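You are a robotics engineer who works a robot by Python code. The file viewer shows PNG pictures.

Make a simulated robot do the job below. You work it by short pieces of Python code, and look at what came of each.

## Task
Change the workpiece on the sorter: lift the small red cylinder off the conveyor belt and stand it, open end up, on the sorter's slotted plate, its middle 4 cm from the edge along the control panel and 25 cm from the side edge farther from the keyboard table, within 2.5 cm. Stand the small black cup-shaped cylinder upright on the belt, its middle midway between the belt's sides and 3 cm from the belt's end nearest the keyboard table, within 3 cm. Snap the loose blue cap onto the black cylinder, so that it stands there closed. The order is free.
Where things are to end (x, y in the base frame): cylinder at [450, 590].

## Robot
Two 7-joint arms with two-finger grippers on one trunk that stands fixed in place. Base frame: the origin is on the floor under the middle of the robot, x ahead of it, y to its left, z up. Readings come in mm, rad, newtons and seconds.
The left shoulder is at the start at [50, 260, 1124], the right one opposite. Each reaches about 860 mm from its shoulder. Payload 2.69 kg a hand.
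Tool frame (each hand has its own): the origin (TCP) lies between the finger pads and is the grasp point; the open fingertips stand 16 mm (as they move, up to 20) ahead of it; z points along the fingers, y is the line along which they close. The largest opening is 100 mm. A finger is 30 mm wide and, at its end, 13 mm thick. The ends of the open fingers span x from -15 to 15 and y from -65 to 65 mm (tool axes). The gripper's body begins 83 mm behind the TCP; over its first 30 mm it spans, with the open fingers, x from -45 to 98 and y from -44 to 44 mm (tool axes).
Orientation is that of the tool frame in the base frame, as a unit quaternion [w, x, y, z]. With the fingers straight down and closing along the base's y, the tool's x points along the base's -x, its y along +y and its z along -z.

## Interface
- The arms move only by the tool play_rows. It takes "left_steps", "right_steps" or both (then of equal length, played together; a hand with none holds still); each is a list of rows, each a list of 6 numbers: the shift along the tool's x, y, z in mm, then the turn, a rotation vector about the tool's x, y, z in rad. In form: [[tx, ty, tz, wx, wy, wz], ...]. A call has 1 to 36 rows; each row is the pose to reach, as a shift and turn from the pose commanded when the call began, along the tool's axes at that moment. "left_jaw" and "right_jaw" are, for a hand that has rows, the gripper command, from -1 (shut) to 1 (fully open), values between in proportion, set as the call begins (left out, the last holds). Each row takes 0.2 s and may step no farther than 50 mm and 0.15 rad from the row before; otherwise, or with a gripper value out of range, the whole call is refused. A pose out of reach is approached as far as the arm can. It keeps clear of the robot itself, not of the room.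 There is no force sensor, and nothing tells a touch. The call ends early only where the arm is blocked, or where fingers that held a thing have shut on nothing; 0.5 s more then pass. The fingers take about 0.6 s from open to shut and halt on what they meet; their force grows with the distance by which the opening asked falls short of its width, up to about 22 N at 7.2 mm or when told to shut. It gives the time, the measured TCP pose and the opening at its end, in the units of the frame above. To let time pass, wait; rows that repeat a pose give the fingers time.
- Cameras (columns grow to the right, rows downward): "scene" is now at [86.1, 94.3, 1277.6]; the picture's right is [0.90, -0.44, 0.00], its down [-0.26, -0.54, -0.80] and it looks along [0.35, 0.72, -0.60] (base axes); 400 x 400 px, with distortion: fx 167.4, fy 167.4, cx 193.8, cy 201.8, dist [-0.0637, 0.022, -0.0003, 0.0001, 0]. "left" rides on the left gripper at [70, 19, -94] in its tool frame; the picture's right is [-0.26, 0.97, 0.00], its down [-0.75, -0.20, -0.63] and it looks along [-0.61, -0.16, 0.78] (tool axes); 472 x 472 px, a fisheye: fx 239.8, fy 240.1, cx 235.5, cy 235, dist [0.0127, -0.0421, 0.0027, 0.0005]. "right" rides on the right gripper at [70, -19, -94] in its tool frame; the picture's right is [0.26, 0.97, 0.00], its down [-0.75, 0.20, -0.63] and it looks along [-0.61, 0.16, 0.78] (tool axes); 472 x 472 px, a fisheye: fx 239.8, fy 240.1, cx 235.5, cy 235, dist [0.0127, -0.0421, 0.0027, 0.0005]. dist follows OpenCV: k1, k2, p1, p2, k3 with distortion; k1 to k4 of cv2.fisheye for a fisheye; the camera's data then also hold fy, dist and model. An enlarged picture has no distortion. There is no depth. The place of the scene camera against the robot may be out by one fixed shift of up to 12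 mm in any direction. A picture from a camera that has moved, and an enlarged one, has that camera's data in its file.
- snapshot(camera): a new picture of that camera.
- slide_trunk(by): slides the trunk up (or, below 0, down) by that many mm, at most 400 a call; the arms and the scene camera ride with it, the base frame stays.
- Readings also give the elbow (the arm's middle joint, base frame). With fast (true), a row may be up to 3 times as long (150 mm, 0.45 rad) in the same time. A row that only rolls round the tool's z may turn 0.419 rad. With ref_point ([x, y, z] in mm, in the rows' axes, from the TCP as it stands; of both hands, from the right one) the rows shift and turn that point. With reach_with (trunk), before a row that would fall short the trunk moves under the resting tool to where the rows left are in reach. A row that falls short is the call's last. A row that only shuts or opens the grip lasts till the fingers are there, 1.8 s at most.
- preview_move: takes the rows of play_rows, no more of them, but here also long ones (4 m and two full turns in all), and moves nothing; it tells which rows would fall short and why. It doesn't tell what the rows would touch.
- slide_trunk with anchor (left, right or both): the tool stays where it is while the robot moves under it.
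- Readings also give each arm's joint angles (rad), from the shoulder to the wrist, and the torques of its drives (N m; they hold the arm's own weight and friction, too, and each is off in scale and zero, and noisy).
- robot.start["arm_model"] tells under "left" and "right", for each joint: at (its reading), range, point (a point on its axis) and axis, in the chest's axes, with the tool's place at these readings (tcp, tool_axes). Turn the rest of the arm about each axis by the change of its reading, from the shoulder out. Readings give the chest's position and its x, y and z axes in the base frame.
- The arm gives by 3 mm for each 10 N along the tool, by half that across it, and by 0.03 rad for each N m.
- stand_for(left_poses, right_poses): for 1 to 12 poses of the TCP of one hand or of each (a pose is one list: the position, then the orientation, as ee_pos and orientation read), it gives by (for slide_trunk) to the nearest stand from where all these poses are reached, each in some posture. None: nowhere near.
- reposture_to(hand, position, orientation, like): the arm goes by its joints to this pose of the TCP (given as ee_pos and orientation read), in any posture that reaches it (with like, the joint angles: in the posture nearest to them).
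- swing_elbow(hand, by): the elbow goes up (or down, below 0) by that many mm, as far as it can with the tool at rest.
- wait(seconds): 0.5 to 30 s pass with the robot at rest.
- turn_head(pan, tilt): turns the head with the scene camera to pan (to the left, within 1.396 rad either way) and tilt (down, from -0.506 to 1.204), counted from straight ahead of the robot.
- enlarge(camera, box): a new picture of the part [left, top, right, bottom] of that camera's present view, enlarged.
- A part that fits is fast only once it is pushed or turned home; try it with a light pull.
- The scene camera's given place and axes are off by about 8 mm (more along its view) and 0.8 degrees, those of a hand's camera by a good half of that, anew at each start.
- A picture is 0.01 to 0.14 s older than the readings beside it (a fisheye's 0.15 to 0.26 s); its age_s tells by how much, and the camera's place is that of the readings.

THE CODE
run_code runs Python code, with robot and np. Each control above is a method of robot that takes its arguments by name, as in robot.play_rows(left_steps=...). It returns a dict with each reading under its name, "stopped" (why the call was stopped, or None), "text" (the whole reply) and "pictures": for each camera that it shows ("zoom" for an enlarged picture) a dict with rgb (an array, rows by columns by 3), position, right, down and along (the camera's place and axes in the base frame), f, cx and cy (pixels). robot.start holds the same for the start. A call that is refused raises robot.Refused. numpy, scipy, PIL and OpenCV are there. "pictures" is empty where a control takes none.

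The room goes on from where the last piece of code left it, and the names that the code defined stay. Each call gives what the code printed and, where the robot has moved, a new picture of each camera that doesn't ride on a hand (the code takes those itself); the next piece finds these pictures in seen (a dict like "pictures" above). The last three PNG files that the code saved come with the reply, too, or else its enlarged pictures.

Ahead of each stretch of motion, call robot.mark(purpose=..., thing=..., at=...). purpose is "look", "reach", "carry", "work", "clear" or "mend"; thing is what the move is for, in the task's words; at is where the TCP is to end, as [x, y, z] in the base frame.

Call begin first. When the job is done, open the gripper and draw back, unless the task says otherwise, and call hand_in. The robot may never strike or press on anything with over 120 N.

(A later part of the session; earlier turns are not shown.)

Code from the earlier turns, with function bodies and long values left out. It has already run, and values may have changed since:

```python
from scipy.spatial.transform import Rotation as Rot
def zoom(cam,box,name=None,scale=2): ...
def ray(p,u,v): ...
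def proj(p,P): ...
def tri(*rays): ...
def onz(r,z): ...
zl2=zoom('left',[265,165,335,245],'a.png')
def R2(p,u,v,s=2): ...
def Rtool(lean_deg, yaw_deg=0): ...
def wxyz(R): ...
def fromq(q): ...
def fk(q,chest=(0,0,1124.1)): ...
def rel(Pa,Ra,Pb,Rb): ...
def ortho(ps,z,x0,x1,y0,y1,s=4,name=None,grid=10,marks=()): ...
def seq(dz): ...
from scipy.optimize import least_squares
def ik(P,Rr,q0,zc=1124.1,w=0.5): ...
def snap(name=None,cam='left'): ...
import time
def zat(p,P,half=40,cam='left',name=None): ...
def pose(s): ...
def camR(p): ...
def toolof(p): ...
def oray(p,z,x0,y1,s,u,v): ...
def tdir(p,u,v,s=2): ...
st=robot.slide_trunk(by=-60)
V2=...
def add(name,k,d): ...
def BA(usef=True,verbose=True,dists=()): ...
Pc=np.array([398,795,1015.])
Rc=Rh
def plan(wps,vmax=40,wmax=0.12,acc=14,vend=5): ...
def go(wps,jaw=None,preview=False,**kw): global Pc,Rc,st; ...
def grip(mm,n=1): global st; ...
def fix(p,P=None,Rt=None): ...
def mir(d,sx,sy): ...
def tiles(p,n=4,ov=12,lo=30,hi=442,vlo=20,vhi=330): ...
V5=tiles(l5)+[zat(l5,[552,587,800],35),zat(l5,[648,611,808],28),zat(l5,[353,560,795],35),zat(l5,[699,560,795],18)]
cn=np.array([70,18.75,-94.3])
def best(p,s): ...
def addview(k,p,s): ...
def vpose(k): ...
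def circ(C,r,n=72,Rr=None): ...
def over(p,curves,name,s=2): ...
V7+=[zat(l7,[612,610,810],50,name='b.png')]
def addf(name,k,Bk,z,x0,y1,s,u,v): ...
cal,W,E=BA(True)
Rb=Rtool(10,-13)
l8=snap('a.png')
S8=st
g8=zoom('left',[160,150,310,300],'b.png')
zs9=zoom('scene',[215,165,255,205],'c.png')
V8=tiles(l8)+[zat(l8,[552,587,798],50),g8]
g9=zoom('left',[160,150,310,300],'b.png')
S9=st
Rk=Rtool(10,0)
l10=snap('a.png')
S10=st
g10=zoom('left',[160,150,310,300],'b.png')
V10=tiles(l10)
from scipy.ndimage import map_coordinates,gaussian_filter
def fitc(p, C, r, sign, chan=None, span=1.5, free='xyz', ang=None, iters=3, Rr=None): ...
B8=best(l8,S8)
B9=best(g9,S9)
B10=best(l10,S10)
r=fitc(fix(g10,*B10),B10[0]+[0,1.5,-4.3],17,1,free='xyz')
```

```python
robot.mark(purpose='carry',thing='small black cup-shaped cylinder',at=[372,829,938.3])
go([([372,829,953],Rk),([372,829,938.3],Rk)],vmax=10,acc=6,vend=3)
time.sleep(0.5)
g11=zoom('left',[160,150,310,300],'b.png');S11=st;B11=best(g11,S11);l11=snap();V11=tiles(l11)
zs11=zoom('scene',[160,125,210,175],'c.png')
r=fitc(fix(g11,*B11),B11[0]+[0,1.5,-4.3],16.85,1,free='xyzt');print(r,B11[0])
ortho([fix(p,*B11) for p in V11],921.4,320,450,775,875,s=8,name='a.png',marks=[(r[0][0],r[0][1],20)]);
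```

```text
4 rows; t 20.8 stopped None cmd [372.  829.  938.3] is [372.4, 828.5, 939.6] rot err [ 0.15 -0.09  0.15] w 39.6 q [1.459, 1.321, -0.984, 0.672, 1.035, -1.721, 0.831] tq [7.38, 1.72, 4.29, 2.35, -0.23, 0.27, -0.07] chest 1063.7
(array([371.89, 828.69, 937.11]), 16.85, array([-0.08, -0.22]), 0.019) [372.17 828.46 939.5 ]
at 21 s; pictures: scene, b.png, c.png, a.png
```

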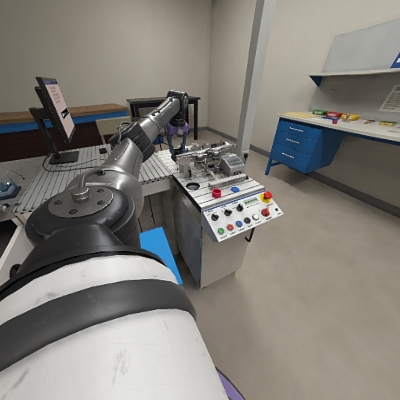

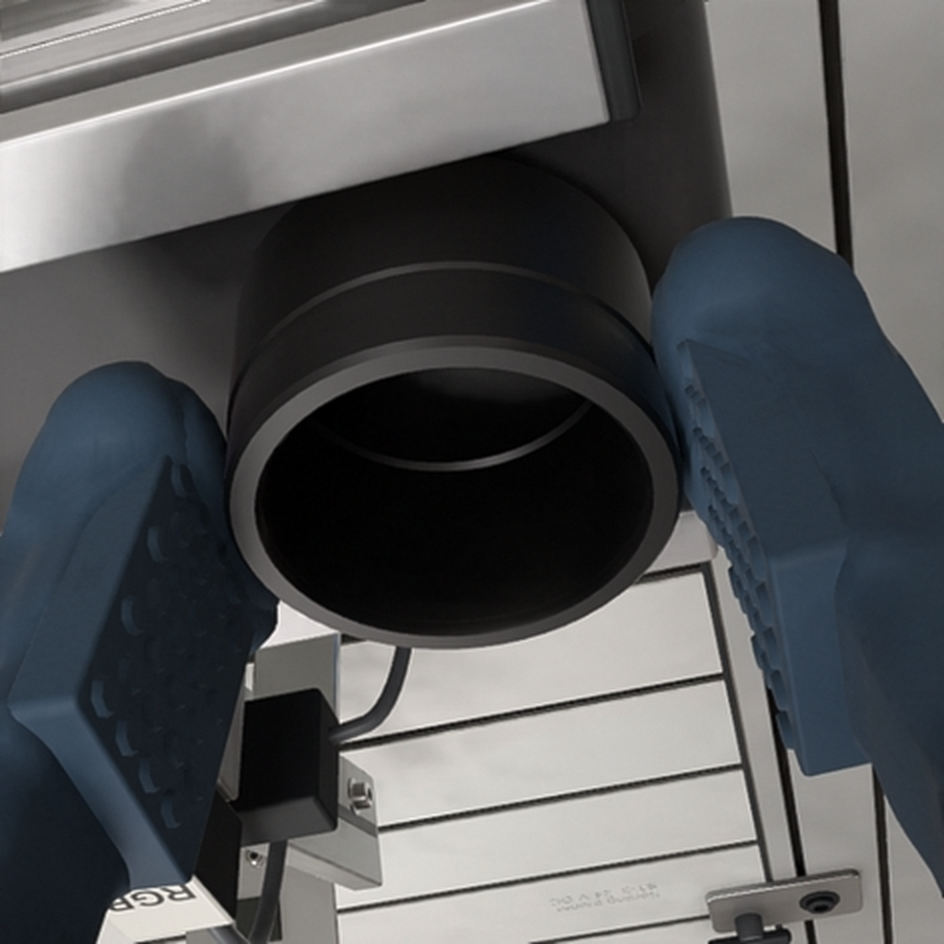

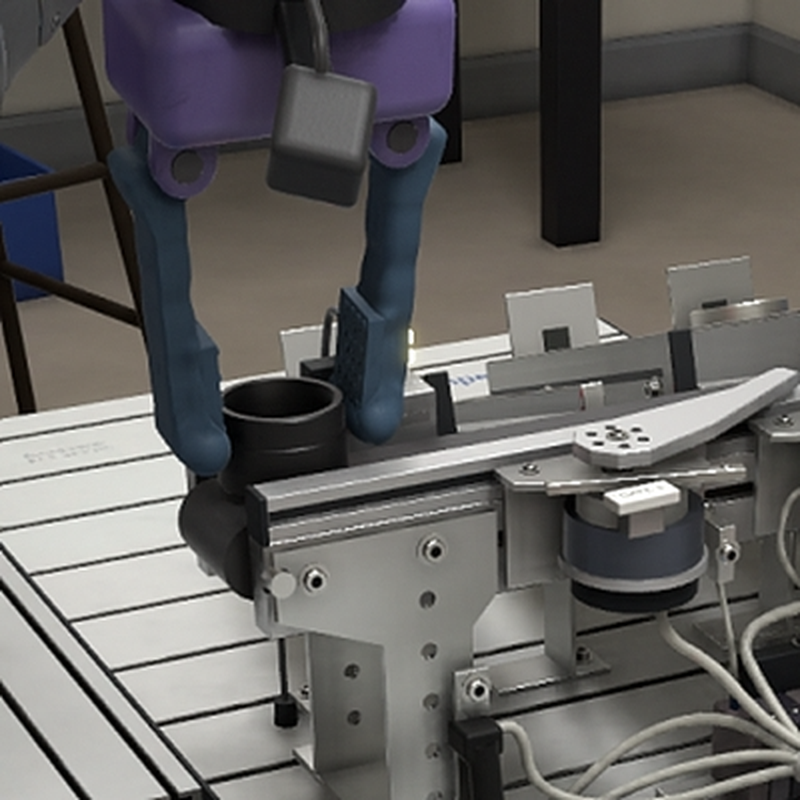

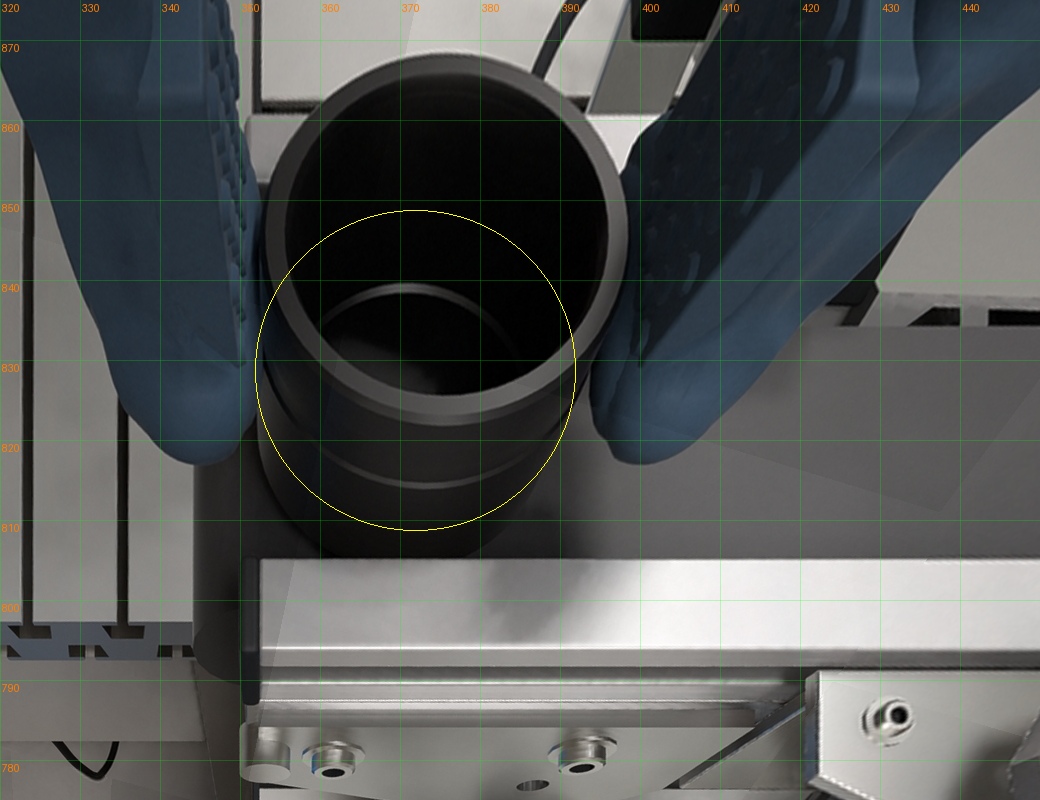

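```python
robot.mark(purpose='clear',thing='small black cup-shaped cylinder',at=[372,826,972])
grip(54)
time.sleep(0.4)
g12=zoom('left',[160,150,310,300]);S12=st;B12=best(g12,S12);l12=snap();V12=tiles(l12)
zs12=zoom('scene',[215,165,255,205])
print('cap px before/after',[np.argwhere((z['rgb'][...,2].astype(int)-z['rgb'][...,0]>70)[210:280,140:260]).mean(0) for z in (zs9,zs12)])
Rp=Rtool(10,0)
Pp=np.array([551,587.3,811.])
robot.mark(purpose='reach',thing='blue cap',at=[551,587,811])
go([([372,827,968],Rk),([390,790,982],Rk),([470,680,960],Rk),([540,598,880],Rp),(Pp+[0,0,20],Rp)],vmax=42,acc=13)
time.sleep(0.5)
l13=snap('a.png');S13=st;g13=zoom('left',[160,120,310,270],'b.png');B13=best(l13,S13);V13=tiles(l13)
zs13=zoom('scene',[210,168,250,208],'c.png')
print(B13[0])
```

```text
grip t 21.6 None [371.6, 828.4, 939.2] w 53.5 tq [7.65, 1.37, 4.03, 2.57, -0.27, 0.26, -0.01]
cap px before/after [array([33.27, 59.99]), array([34.76, 60.35])]
13 rows; t 24.6 stopped None cmd [551.  587.3 831. ] is [551.3, 587.6, 828.4] rot err [0.15 0.07 0.17] w 53.5 q [1.183, 1.0, -0.995, 1.066, 1.094, -1.677, 1.543] tq [12.04, 4.24, 6.08, 2.14, -0.26, 0.19, 0.03] chest 1064.2
[551.34 586.68 828.73]
at 25 s; pictures: scene, a.png, b.png, c.png
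```

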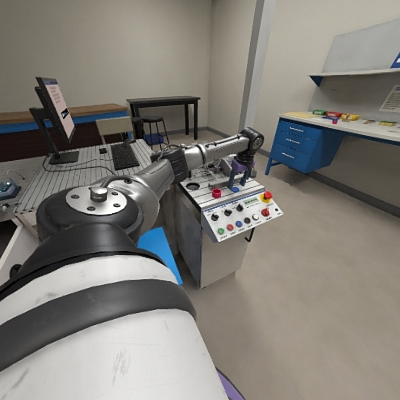

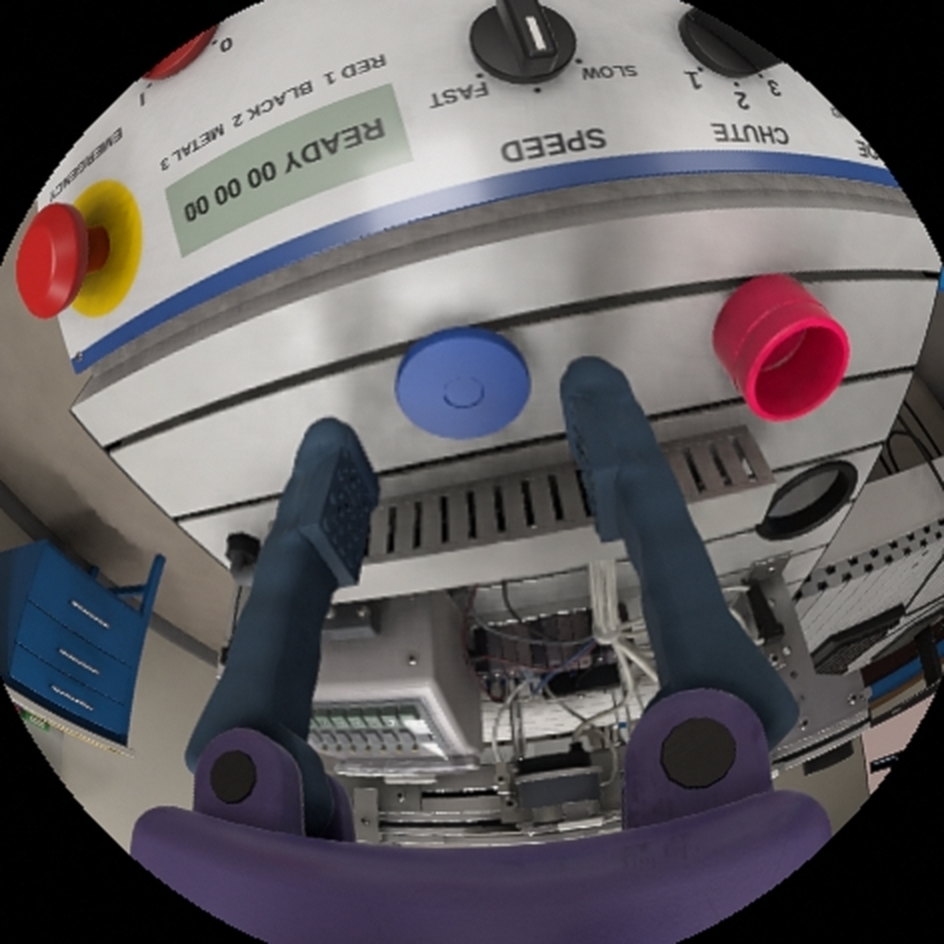

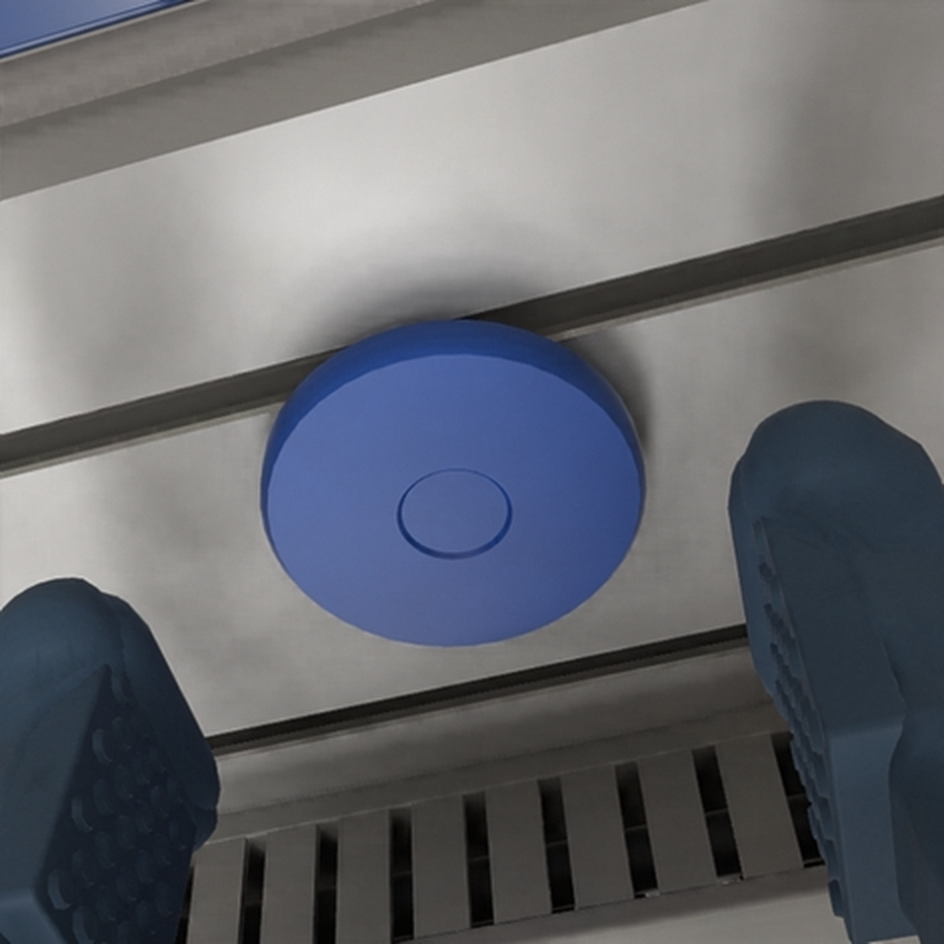

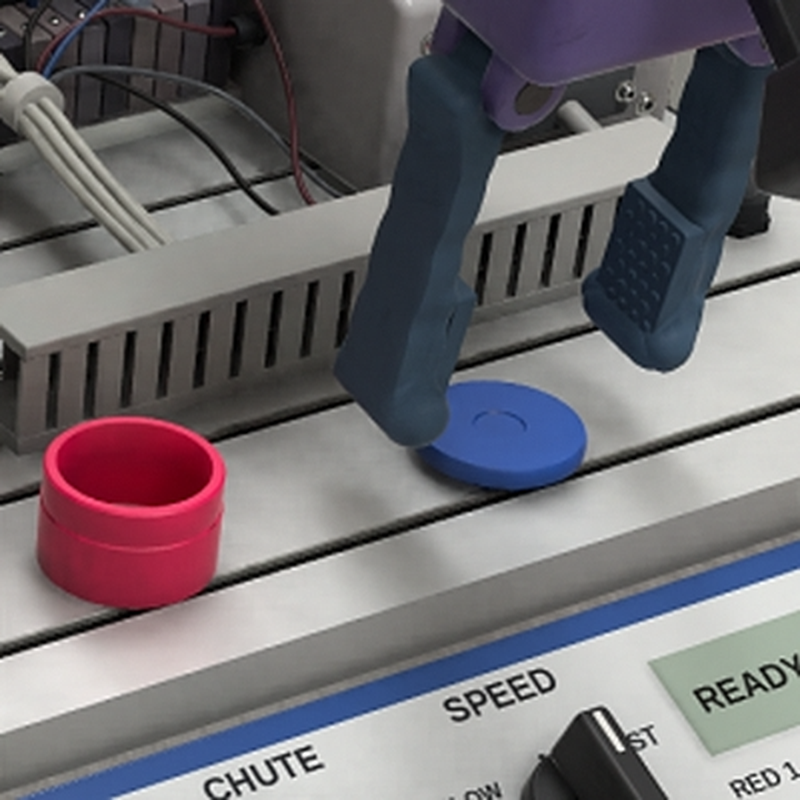

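```python
fA3=zoom('left',[140,200,200,260],'a.png')
fB3=zoom('left',[268,170,328,230],'b.png')
ortho([fix(p,*B13) for p in V13+[g13]],791.1,410,720,520,680,s=4,name='c.png',grid=10)
r=fitc(fix(g13,*B13),[551,588.9,798.2],19.2,0,free='xyr',ang=np.arange(0,180,3.));print(r)
print(fitc(fix(g13,*B13),r[0],19.2,0,free='xyr',span=0.5))
for k,V in ((5,V5[-4]),(7,V7[-3]),(0,zl2)): print(k,fitc(fix(V,*vpose(k)),[551,588.9,798.2],19.2,0,free='xyr',span=0.6))
print(8,fitc(fix(V8[-2],*B8),[550,588,798.2],19.2,0,free='xyr',span=1.0))
```

```text
(array([550.34, 588.01, 798.2 ]), 19.54, array([0., 0.]), 0.041)
(array([550.43, 588.52, 798.2 ]), 19.1, array([0., 0.]), 0.026)
5 (array([550.72, 589.01, 798.2 ]), 19.32, array([0., 0.]), 0.024)
7 (array([550.84, 588.94, 798.2 ]), 19.22, array([0., 0.]), 0.024)
0 (array([550.96, 588.68, 798.2 ]), 19.29, array([0., 0.]), 0.039)
8 (array([550.02, 588.17, 798.2 ]), 19.07, array([0., 0.]), 0.028)
at 25 s; pictures: a.png, b.png, c.png
```

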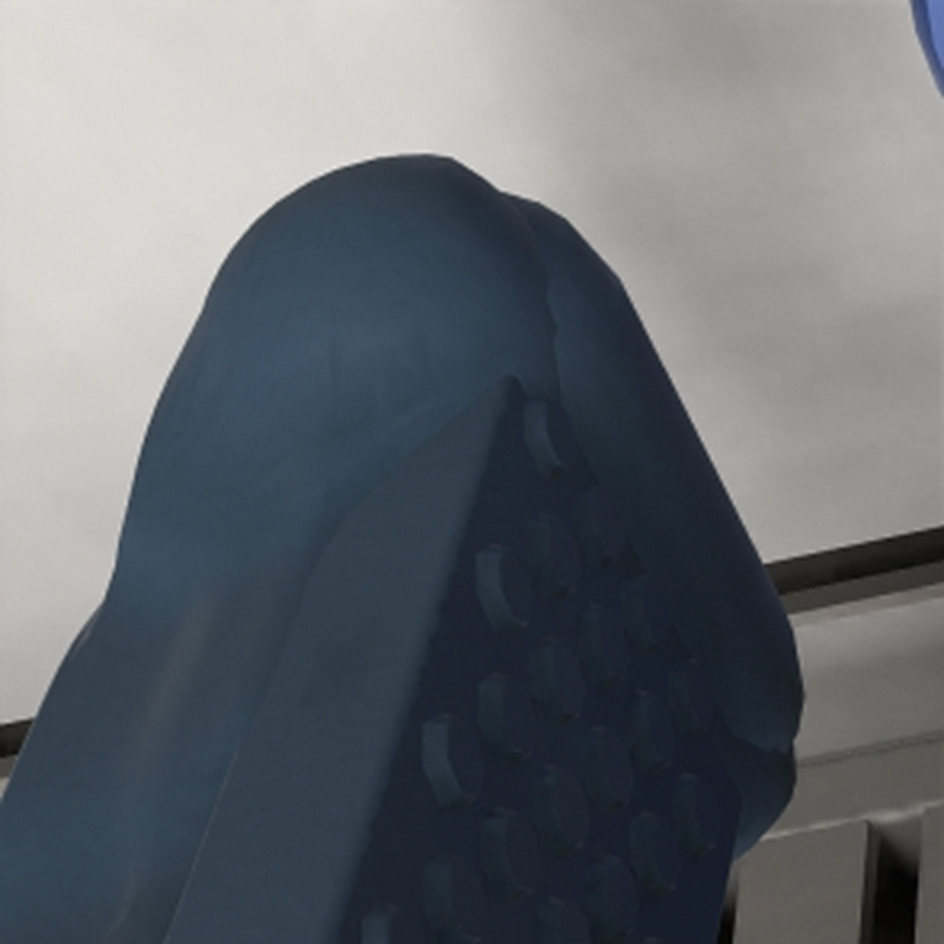

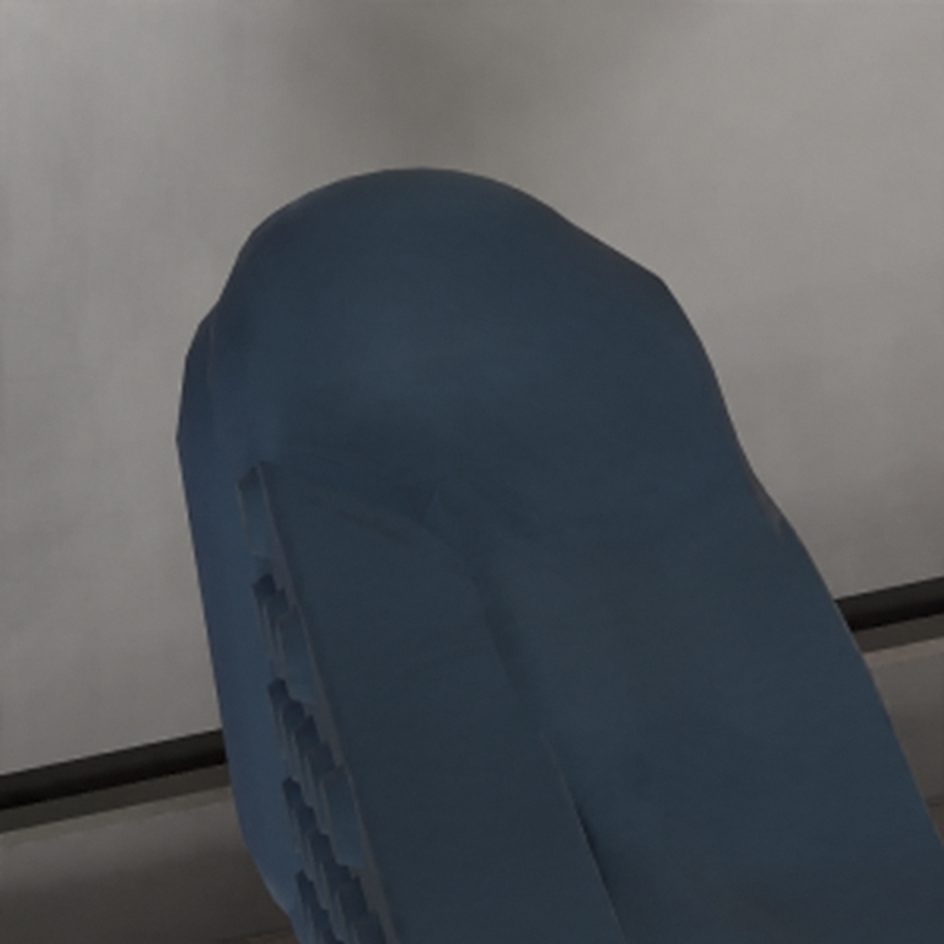

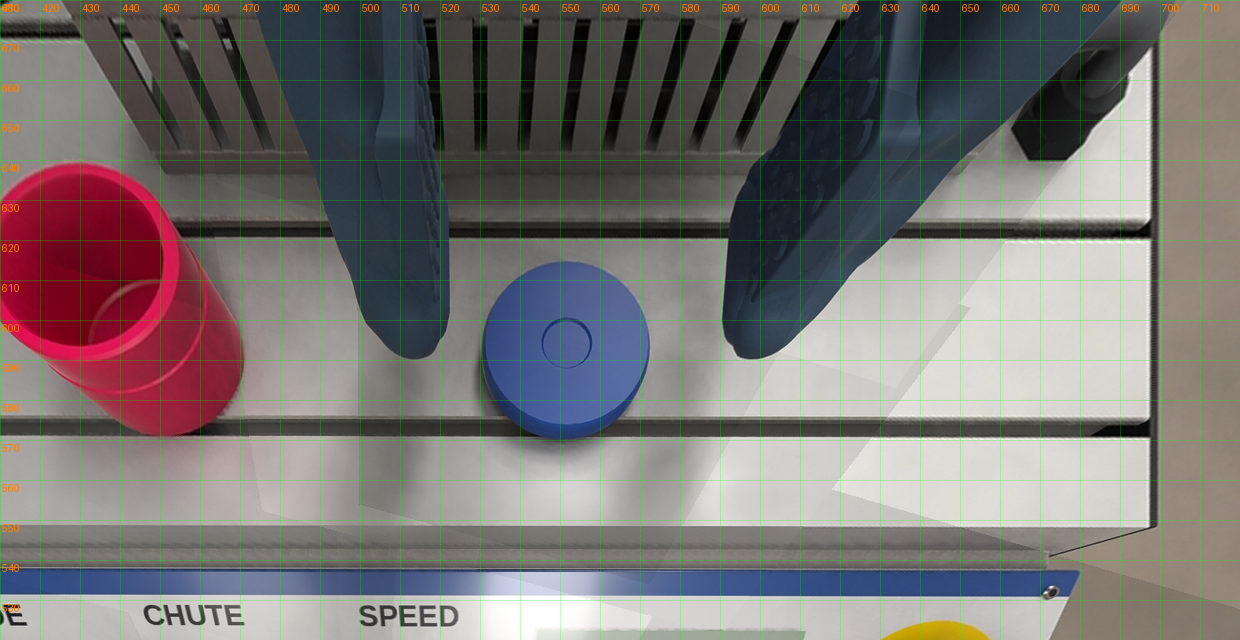

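```python
c=cn+cal[:3];dR=Rot.from_rotvec(cal[3:6])
for n,a,b in (('pad corner',(512,377),(262,463)),('notch',(498,190),(221,300)),('kink',(452,158),(252,232)),('ridge start',(620,278),(177,437)),('k2',(565,218),(187,358))):
    print(n,tri(mir(tdir(fA3,*a),1,-1),mir(tdir(fB3,*b),1,1)))
print('ridge ends',tri(mir(tdir(fA3,620,278),1,-1),mir(tdir(fA3,793,630),-1,-1)))
# cap rim: lower silhouette with r=20
p=fix(g13,*B13)
for r_ in (19.7,20):
    o,d=R2(p,455,320);t=(588.52-r_-o[1])/d[1];print(r_,o+t*d)
Ct=np.array([550.43,588.52,798.2])
over(p,[circ(Ct,19.1),circ(Ct-[0,0,4],19.85)],'a.png')
z=zoom('scene',[228,183,242,197],'b.png')
```

```text
pad corner (array([10.3, 29.3,  6.1]), [0.0, 0.0])
notch (array([14.1, 29.2, 11.5]), [0.5, 0.5])
kink (array([15.4, 30.6, 12.5]), [0.2, 0.2])
ridge start (array([ 8.6, 27.1, 12.7]), [0.6, 0.6])
k2 (array([11.7, 27.8, 12.4]), [0.6, 0.6])
ridge ends (array([ 8.8, 27.4, 13.6]), [0.1, 0.1])
19.7 [544.95 568.82 794.68]
20 [544.89 568.52 795.17]
at 25 s; pictures: a.png, b.png
```

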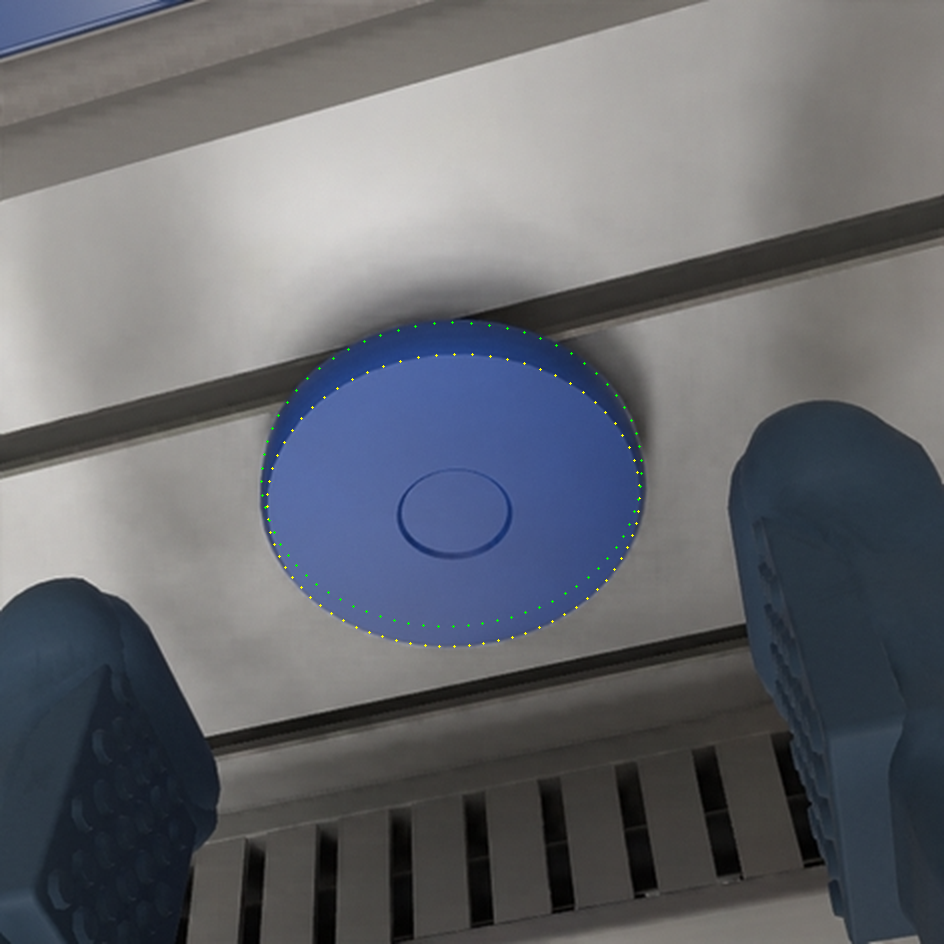

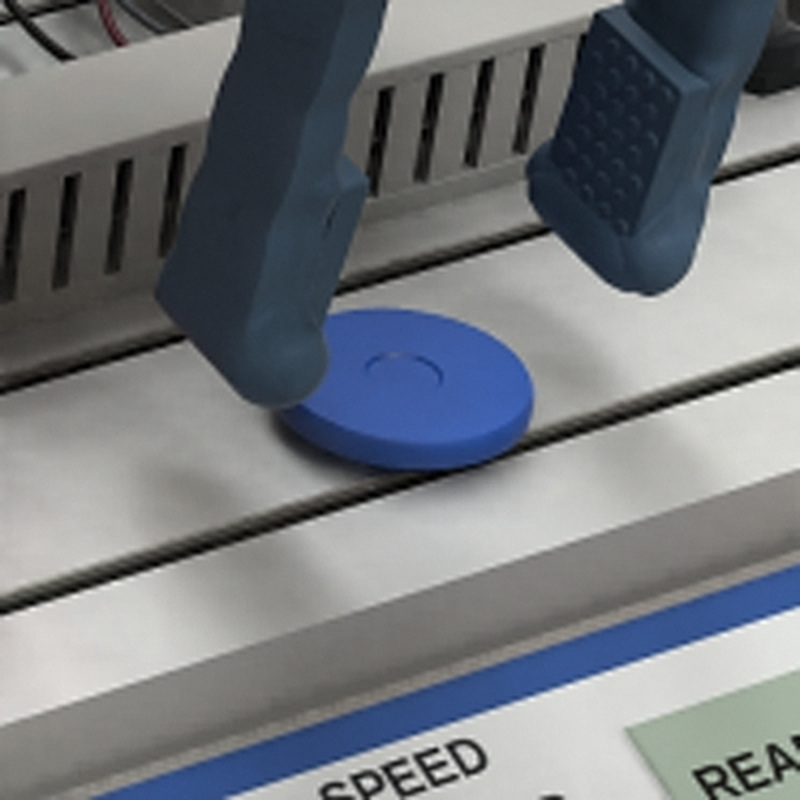

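```python
Rp=Rtool(5,0)
robot.mark(purpose='reach',thing='blue cap',at=[550.5,588.3,811.5])
go([([550.5,588.3,811.5],Rp)],vmax=12,wmax=0.06,acc=7,vend=3)
time.sleep(0.5)
S14=st;g14=zoom('left',[160,150,310,300],'b.png');B14=best(g14,S14)
zs14=zoom('scene',[220,175,250,205],'c.png')
print(B14[0])
r=fitc(fix(g14,*B14),[551,588.9,798.2],19.25,0,free='xy',ang=np.arange(40,140,3.),span=2);
r=fitc(fix(g14,*B14),r[0],19.25,0,free='xyz',span=0.7);print(r)
over(fix(g14,*B14),[circ(r[0],19.25)],'b.png')
```

```text
4 rows; t 25.7 stopped None cmd [550.5 588.3 811.5] is [549.8, 589.3, 811.8] rot err [-0.06  0.08  0.08] w 53.5 q [1.154, 0.99, -0.963, 0.99, 1.159, -1.646, 1.485] tq [12.11, 4.04, 5.62, 2.11, -0.27, 0.22, -0.02] chest 1064.1
[549.67 589.11 811.29]
(array([550.24, 589.86, 798.97]), 19.25, array([0., 0.]), 0.028)
at 26 s; pictures: scene, c.png, b.png
```

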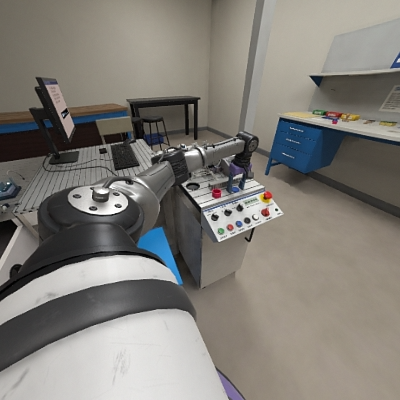

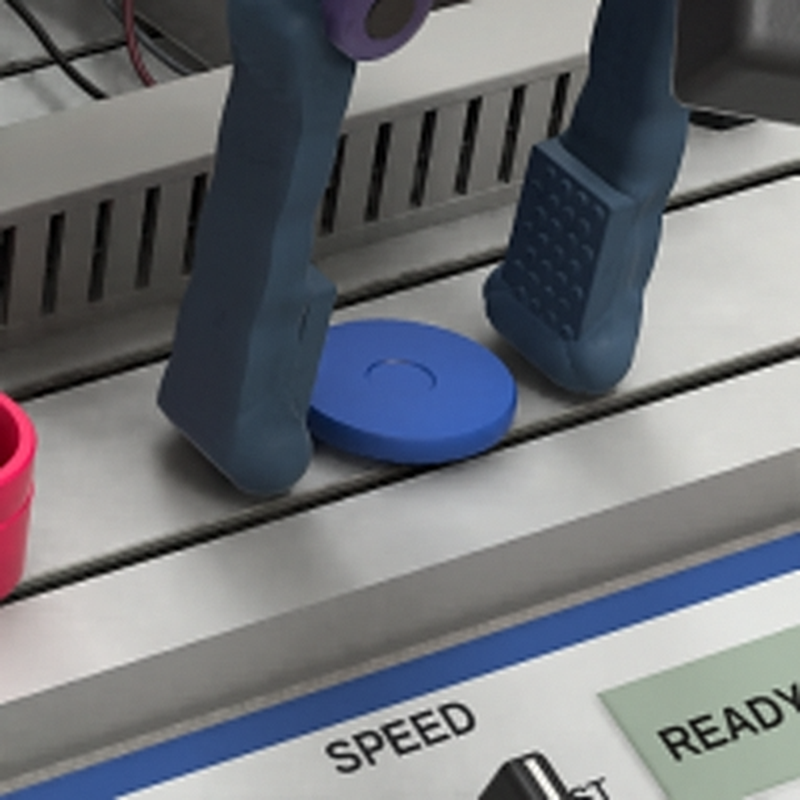

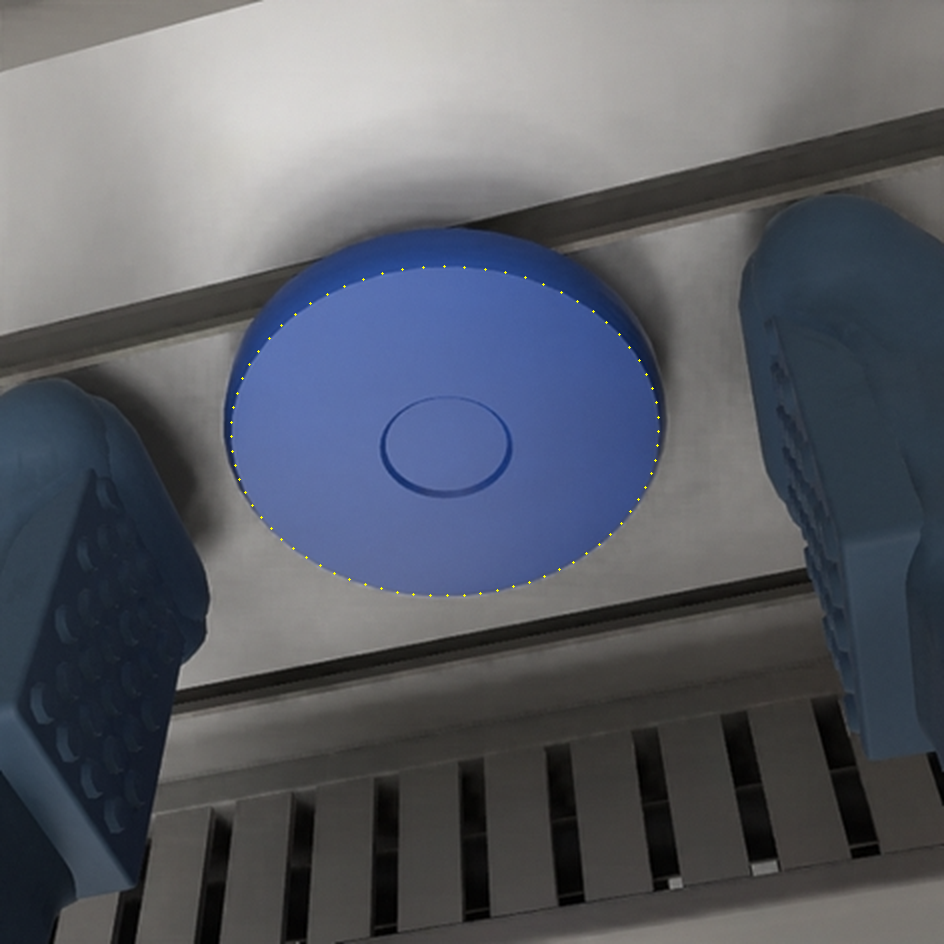

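```python
Pn=Pc+[0,0,-0.8]
st=robot.play_rows(left_steps=[rel(Pc,Rc,Pn,Rc)],left_jaw=-1);Pc=Pn
print(st['text'])
time.sleep(0.7)
S15=st;g15=zoom('left',[160,150,310,300]);B15=best(g15,S15)
zs15=zoom('scene',[220,175,250,205],'c.png')
def capfit(g,B,name=None,C0=None):
    p=fix(g,*B)
    r=fitc(p,B[0]+[0,0.8,-12] if C0 is None else C0,19.25,0,free='xy',ang=np.arange(30,150,3.),span=2)
    r=fitc(p,r[0],19.25,0,free='xyz',span=0.6);r2=fitc(p,r[0],19.25,0,free='xyzt',span=0.5)
    print('cap',r,'rel',r[0]-B[0],'with tilt',r2)
    if name: over(p,[circ(r2[0],19.25,Rr=Rot.from_rotvec([*np.radians(r2[2]),0]))],name)
    return r[0]
capfit(g15,B15,'b.png')
```

```text
t: 26.7
left_ee_pos: [552.4, 588.3, 818.3]
left_orientation: [-0.032, 0.707, -0.706, -0.03]
left_gripper_width: 13.6
left_joint angles: [1.169, 0.983, -0.963, 0.979, 1.154, -1.658, 1.48]
left_joint torques: [6.78, 2.61, 1.89, 0.33, 0.1, -0.17, 0.0]
left_elbow: [235.8, 524.8, 998.7]
right_ee_pos: [373.4, 39.2, 1114.1]
right_orientation: [0.0, 0.0, 1.0, 0.001]
right_gripper_width: 99.7
right_joint angles: [1.972, 0.051, -1.251, 1.471, -1.18, 1.923, -1.585]
right_joint torques: [14.4, 3.06, 6.77, -1.41, -0.02, 0.23, 0.0]
right_elbow: [351.7, -256.4, 1199.9]
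left joints allow a turn about the tool's z of: [4.538, -1.571]
trunk travel left (down, up): [-122.0, 201.0]
chest position: [-0.5, -0.5, 1064.2]
chest axes: [[1.0, 0.0, 0.0009], [0.0, 1.0, 0.0012], [-0.0009, -0.0012, 1.0]]
head pan, tilt: [1.115, 0.644]
cap (array([552.47, 589.4 , 806.7 ]), 19.25, array([0., 0.]), 0.159) rel [  0.34   1.06 -11.45] with tilt (array([552.14, 588.91, 807.14]), 19.25, array([-0.63, -2.14]), 0.134)
at 27 s; pictures: scene, c.png, b.png
```

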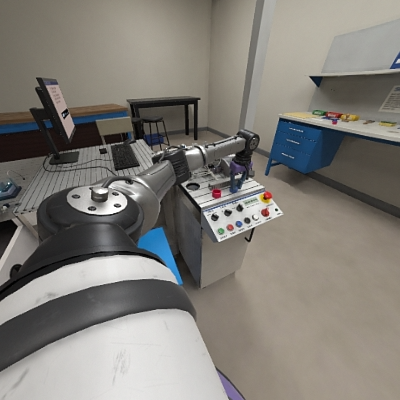

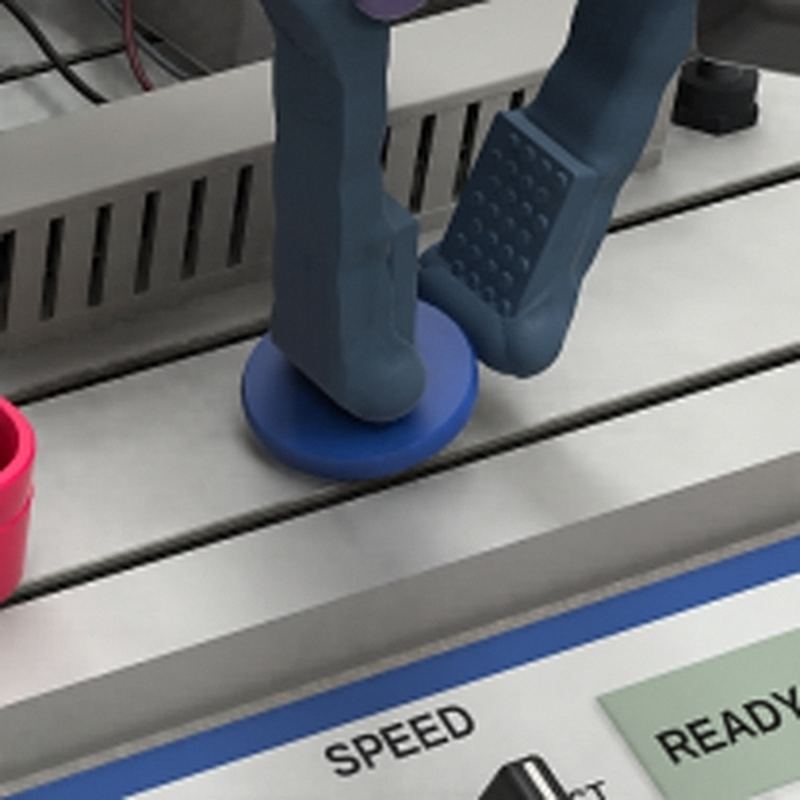

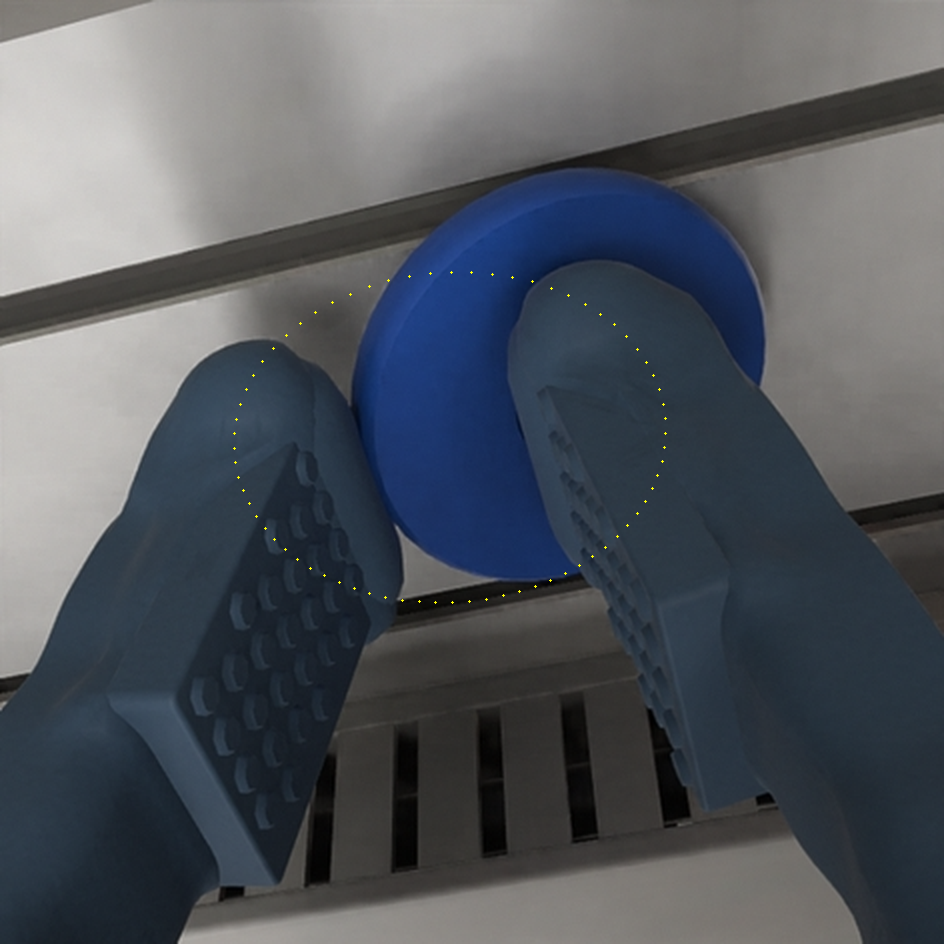

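```python
robot.mark(purpose='mend',thing='blue cap',at=[551.5,588.3,828])
Pn=np.array([551.5,588.3,828.])
st=robot.play_rows(left_steps=[rel(Pc,Rc,[551.5,588.3,821],Rc),rel(Pc,Rc,Pn,Rc)],left_jaw=19/50-1);Pc=Pn
print(st['text'])
time.sleep(0.7)
S16=st;l16=snap('a.png');g16=zoom('left',[170,120,340,290],'b.png');B16=best(g16,S16)
zs16=zoom('scene',[215,172,250,207],'c.png')
```

```text
t: 27.8
left_ee_pos: [553.3, 588.2, 827.0]
left_orientation: [-0.032, 0.707, -0.706, -0.031]
left_gripper_width: 18.8
left_joint angles: [1.182, 0.986, -0.956, 0.991, 1.15, -1.679, 1.484]
left_joint torques: [12.28, 4.03, 5.66, 2.29, -0.22, 0.2, 0.0]
left_elbow: [238.0, 524.8, 1000.2]
right_ee_pos: [373.8, 40.1, 1112.6]
right_orientation: [0.0, 0.0, 1.0, 0.0]
right_gripper_width: 99.7
right_joint angles: [1.974, 0.049, -1.25, 1.47, -1.18, 1.925, -1.585]
right_joint torques: [13.82, 3.11, 6.63, -1.1, -0.05, 0.18, 0.0]
right_elbow: [352.9, -257.1, 1199.4]
left joints allow a turn about the tool's z of: [4.538, -1.571]
trunk travel left (down, up): [-122.0, 201.0]
chest position: [0.1, 0.1, 1064.2]
chest axes: [[1.0, 0.0, 0.0001], [0.0, 1.0, 0.0001], [-0.0001, -0.0001, 1.0]]
head pan, tilt: [1.115, 0.644]
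at 28 s; pictures: scene, a.png, b.png, c.png
```

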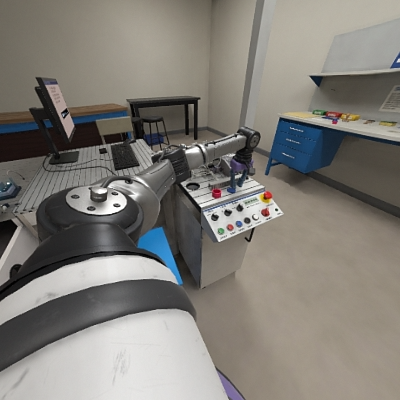

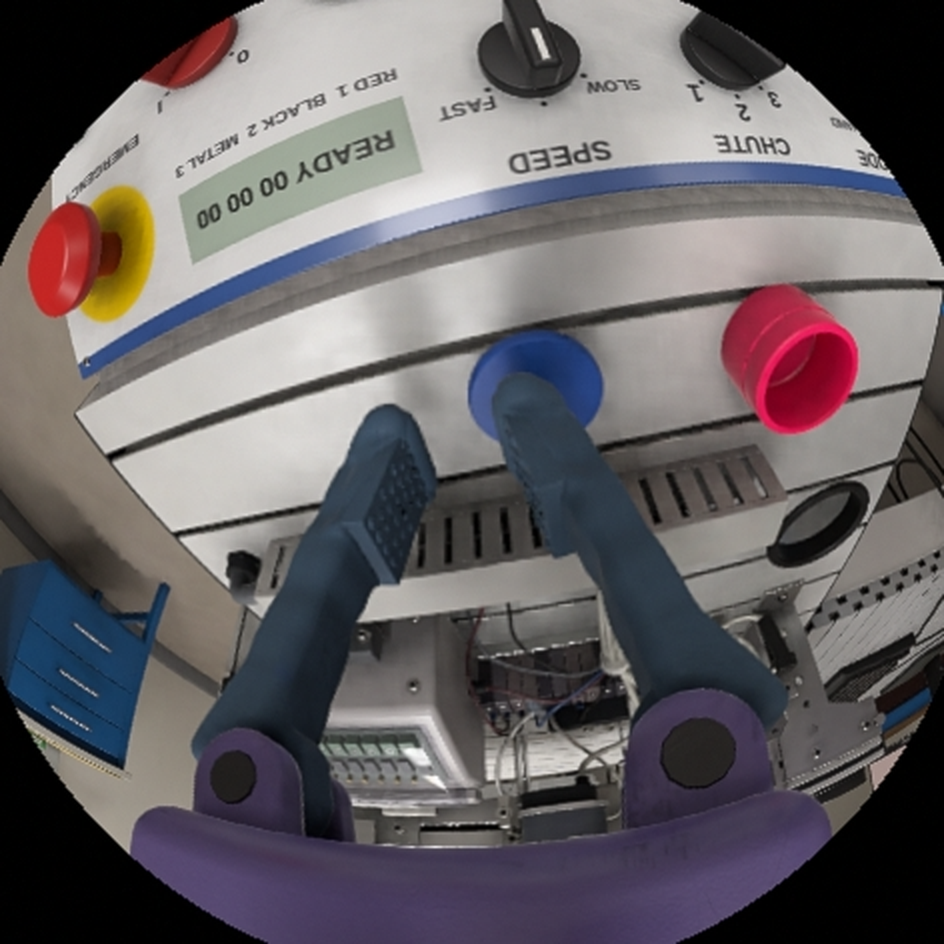

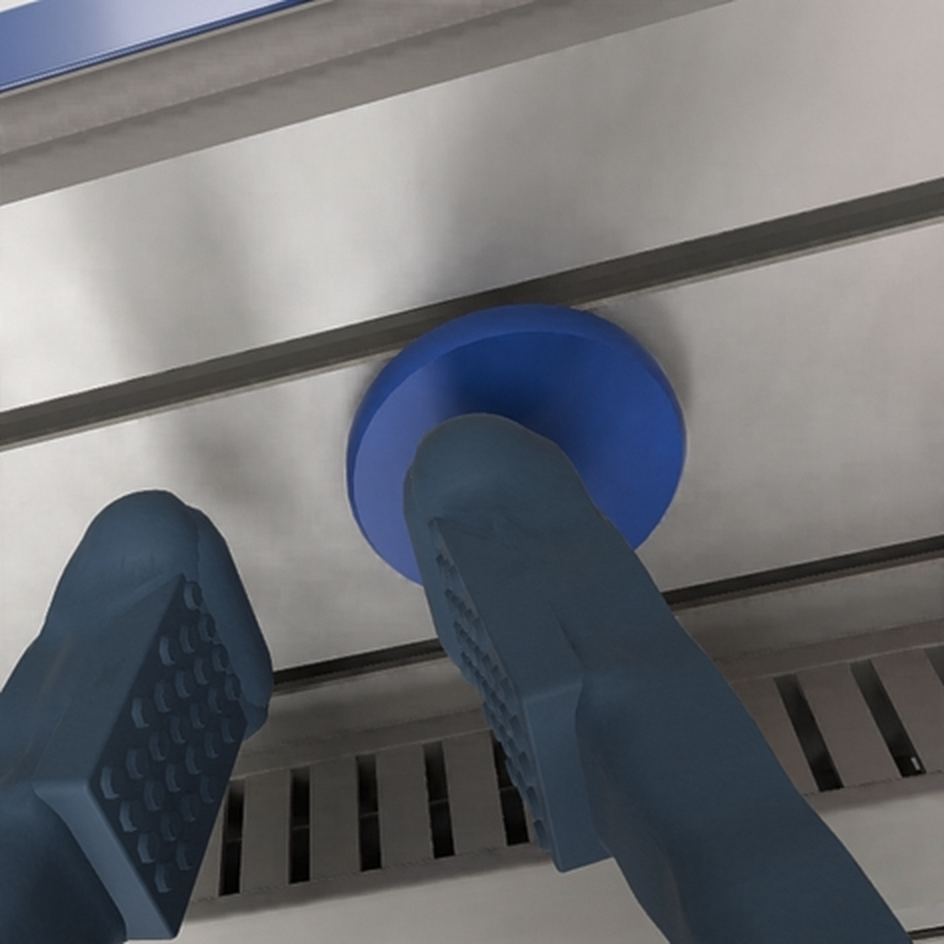

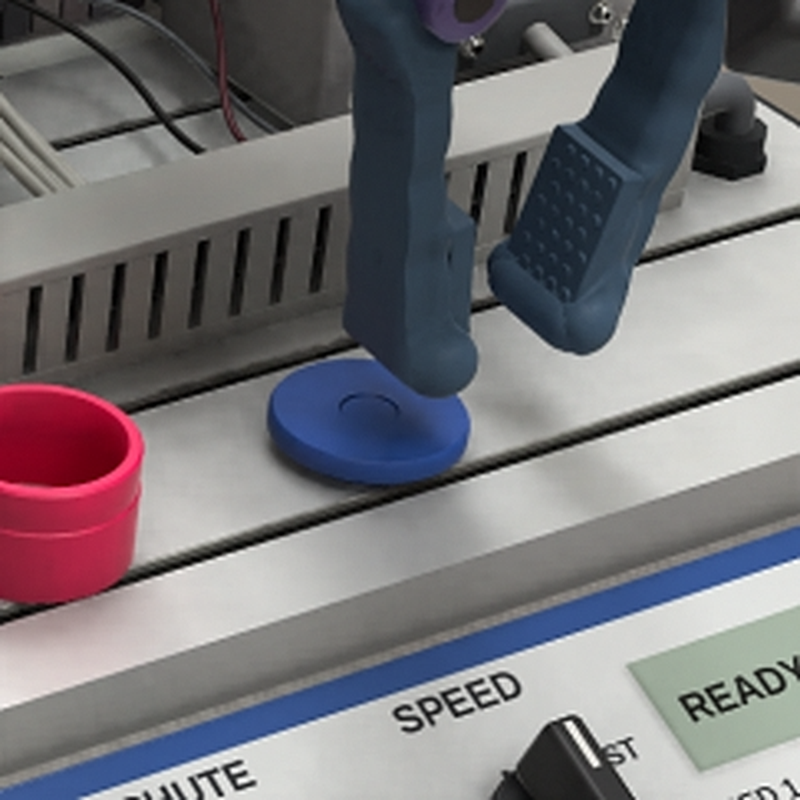

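```python
p=fix(g16,*B16)
pts=np.array([onz(R2(p,u,v),798.2) for u,v in ((355,470),(520,332),(684,440),(400,571),(650,533))])
s=least_squares(lambda x:np.linalg.norm(pts[:,:2]-x,axis=1)-19.25,[535,590]);print(s.x,s.fun)
r=fitc(p,[*s.x,798.2],19.25,0,free='xyz',span=0.6,ang=np.arange(150,410,3.));print(r,B16[0])
over(p,[circ(r[0],19.25)],'a.png');Ccap=r[0]
```

```text
[531.15 593.43] [ 0.13  0.05  0.3   0.21 -0.01]
(array([531.32, 592.44, 799.68]), 19.25, array([0., 0.]), 0.049) [552.75 587.85 826.75]
at 28 s; pictures: a.png
```

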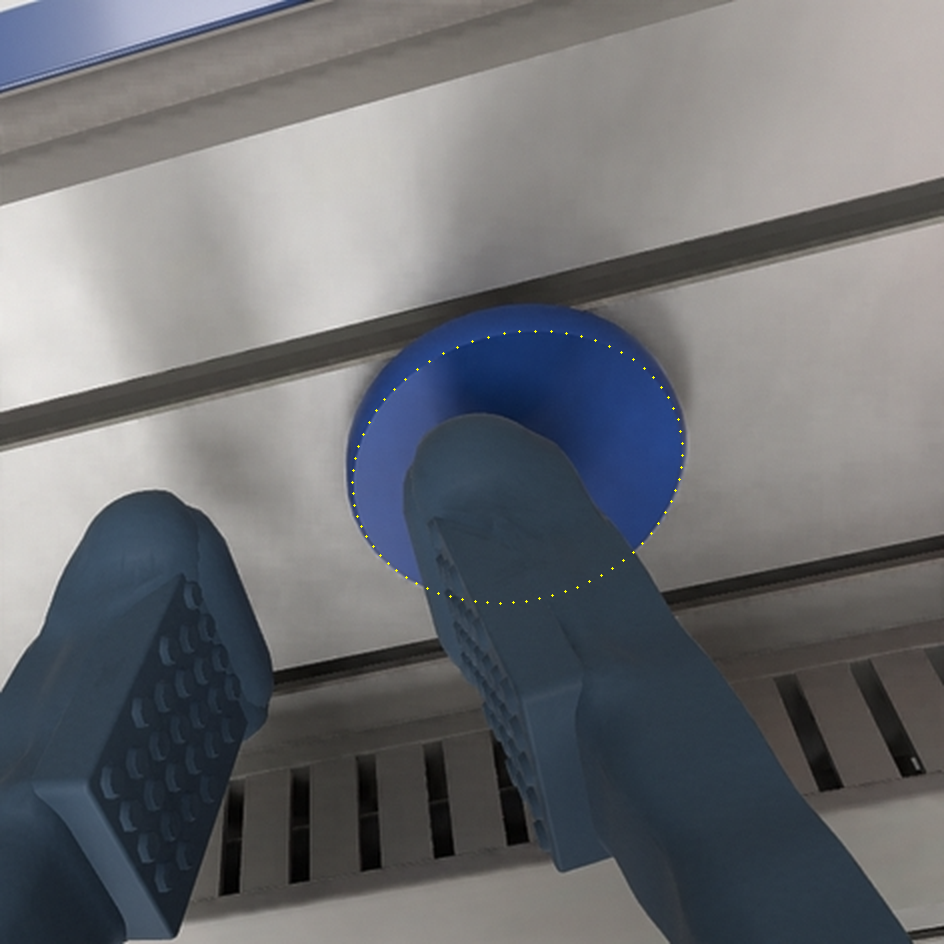

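```python
Rp=Rtool(4,0)
robot.mark(purpose='mend',thing='blue cap',at=[531,594.5,808.5])
go([([533,594,825],Rp),([531,594.5,818],Rp),([531,594.5,808.5],Rp)],jaw=50,vmax=9,wmax=0.06,acc=6,vend=3)
time.sleep(0.5)
S17=st;g17=zoom('left',[160,150,310,300]);B17=best(g17,S17)
zs17=zoom('scene',[216,175,246,205],'c.png')
print(B17[0]);capfit(g17,B17,'b.png',C0=np.array([531.2,593.2,798.5]))
```

```text
6 rows; t 29.1 stopped None cmd [531.  594.5 808.5] is [530.1, 595.3, 810.4] rot err [-0.11 -0.16  0.08] w 49.4 q [1.098, 1.056, -0.932, 1.072, 1.196, -1.644, 1.497] tq [9.41, 3.83, 5.06, 1.79, 0.28, 0.15, 0.02] chest 1064.4
[530.48 594.56 809.9 ]
cap (array([530.5 , 592.28, 797.36]), 19.25, array([0., 0.]), 0.024) rel [  0.02  -2.27 -12.54] with tilt (array([530.5 , 592.29, 797.35]), 19.25, array([-0.03, -0.15]), 0.02)
at 29 s; pictures: scene, c.png, b.png
```

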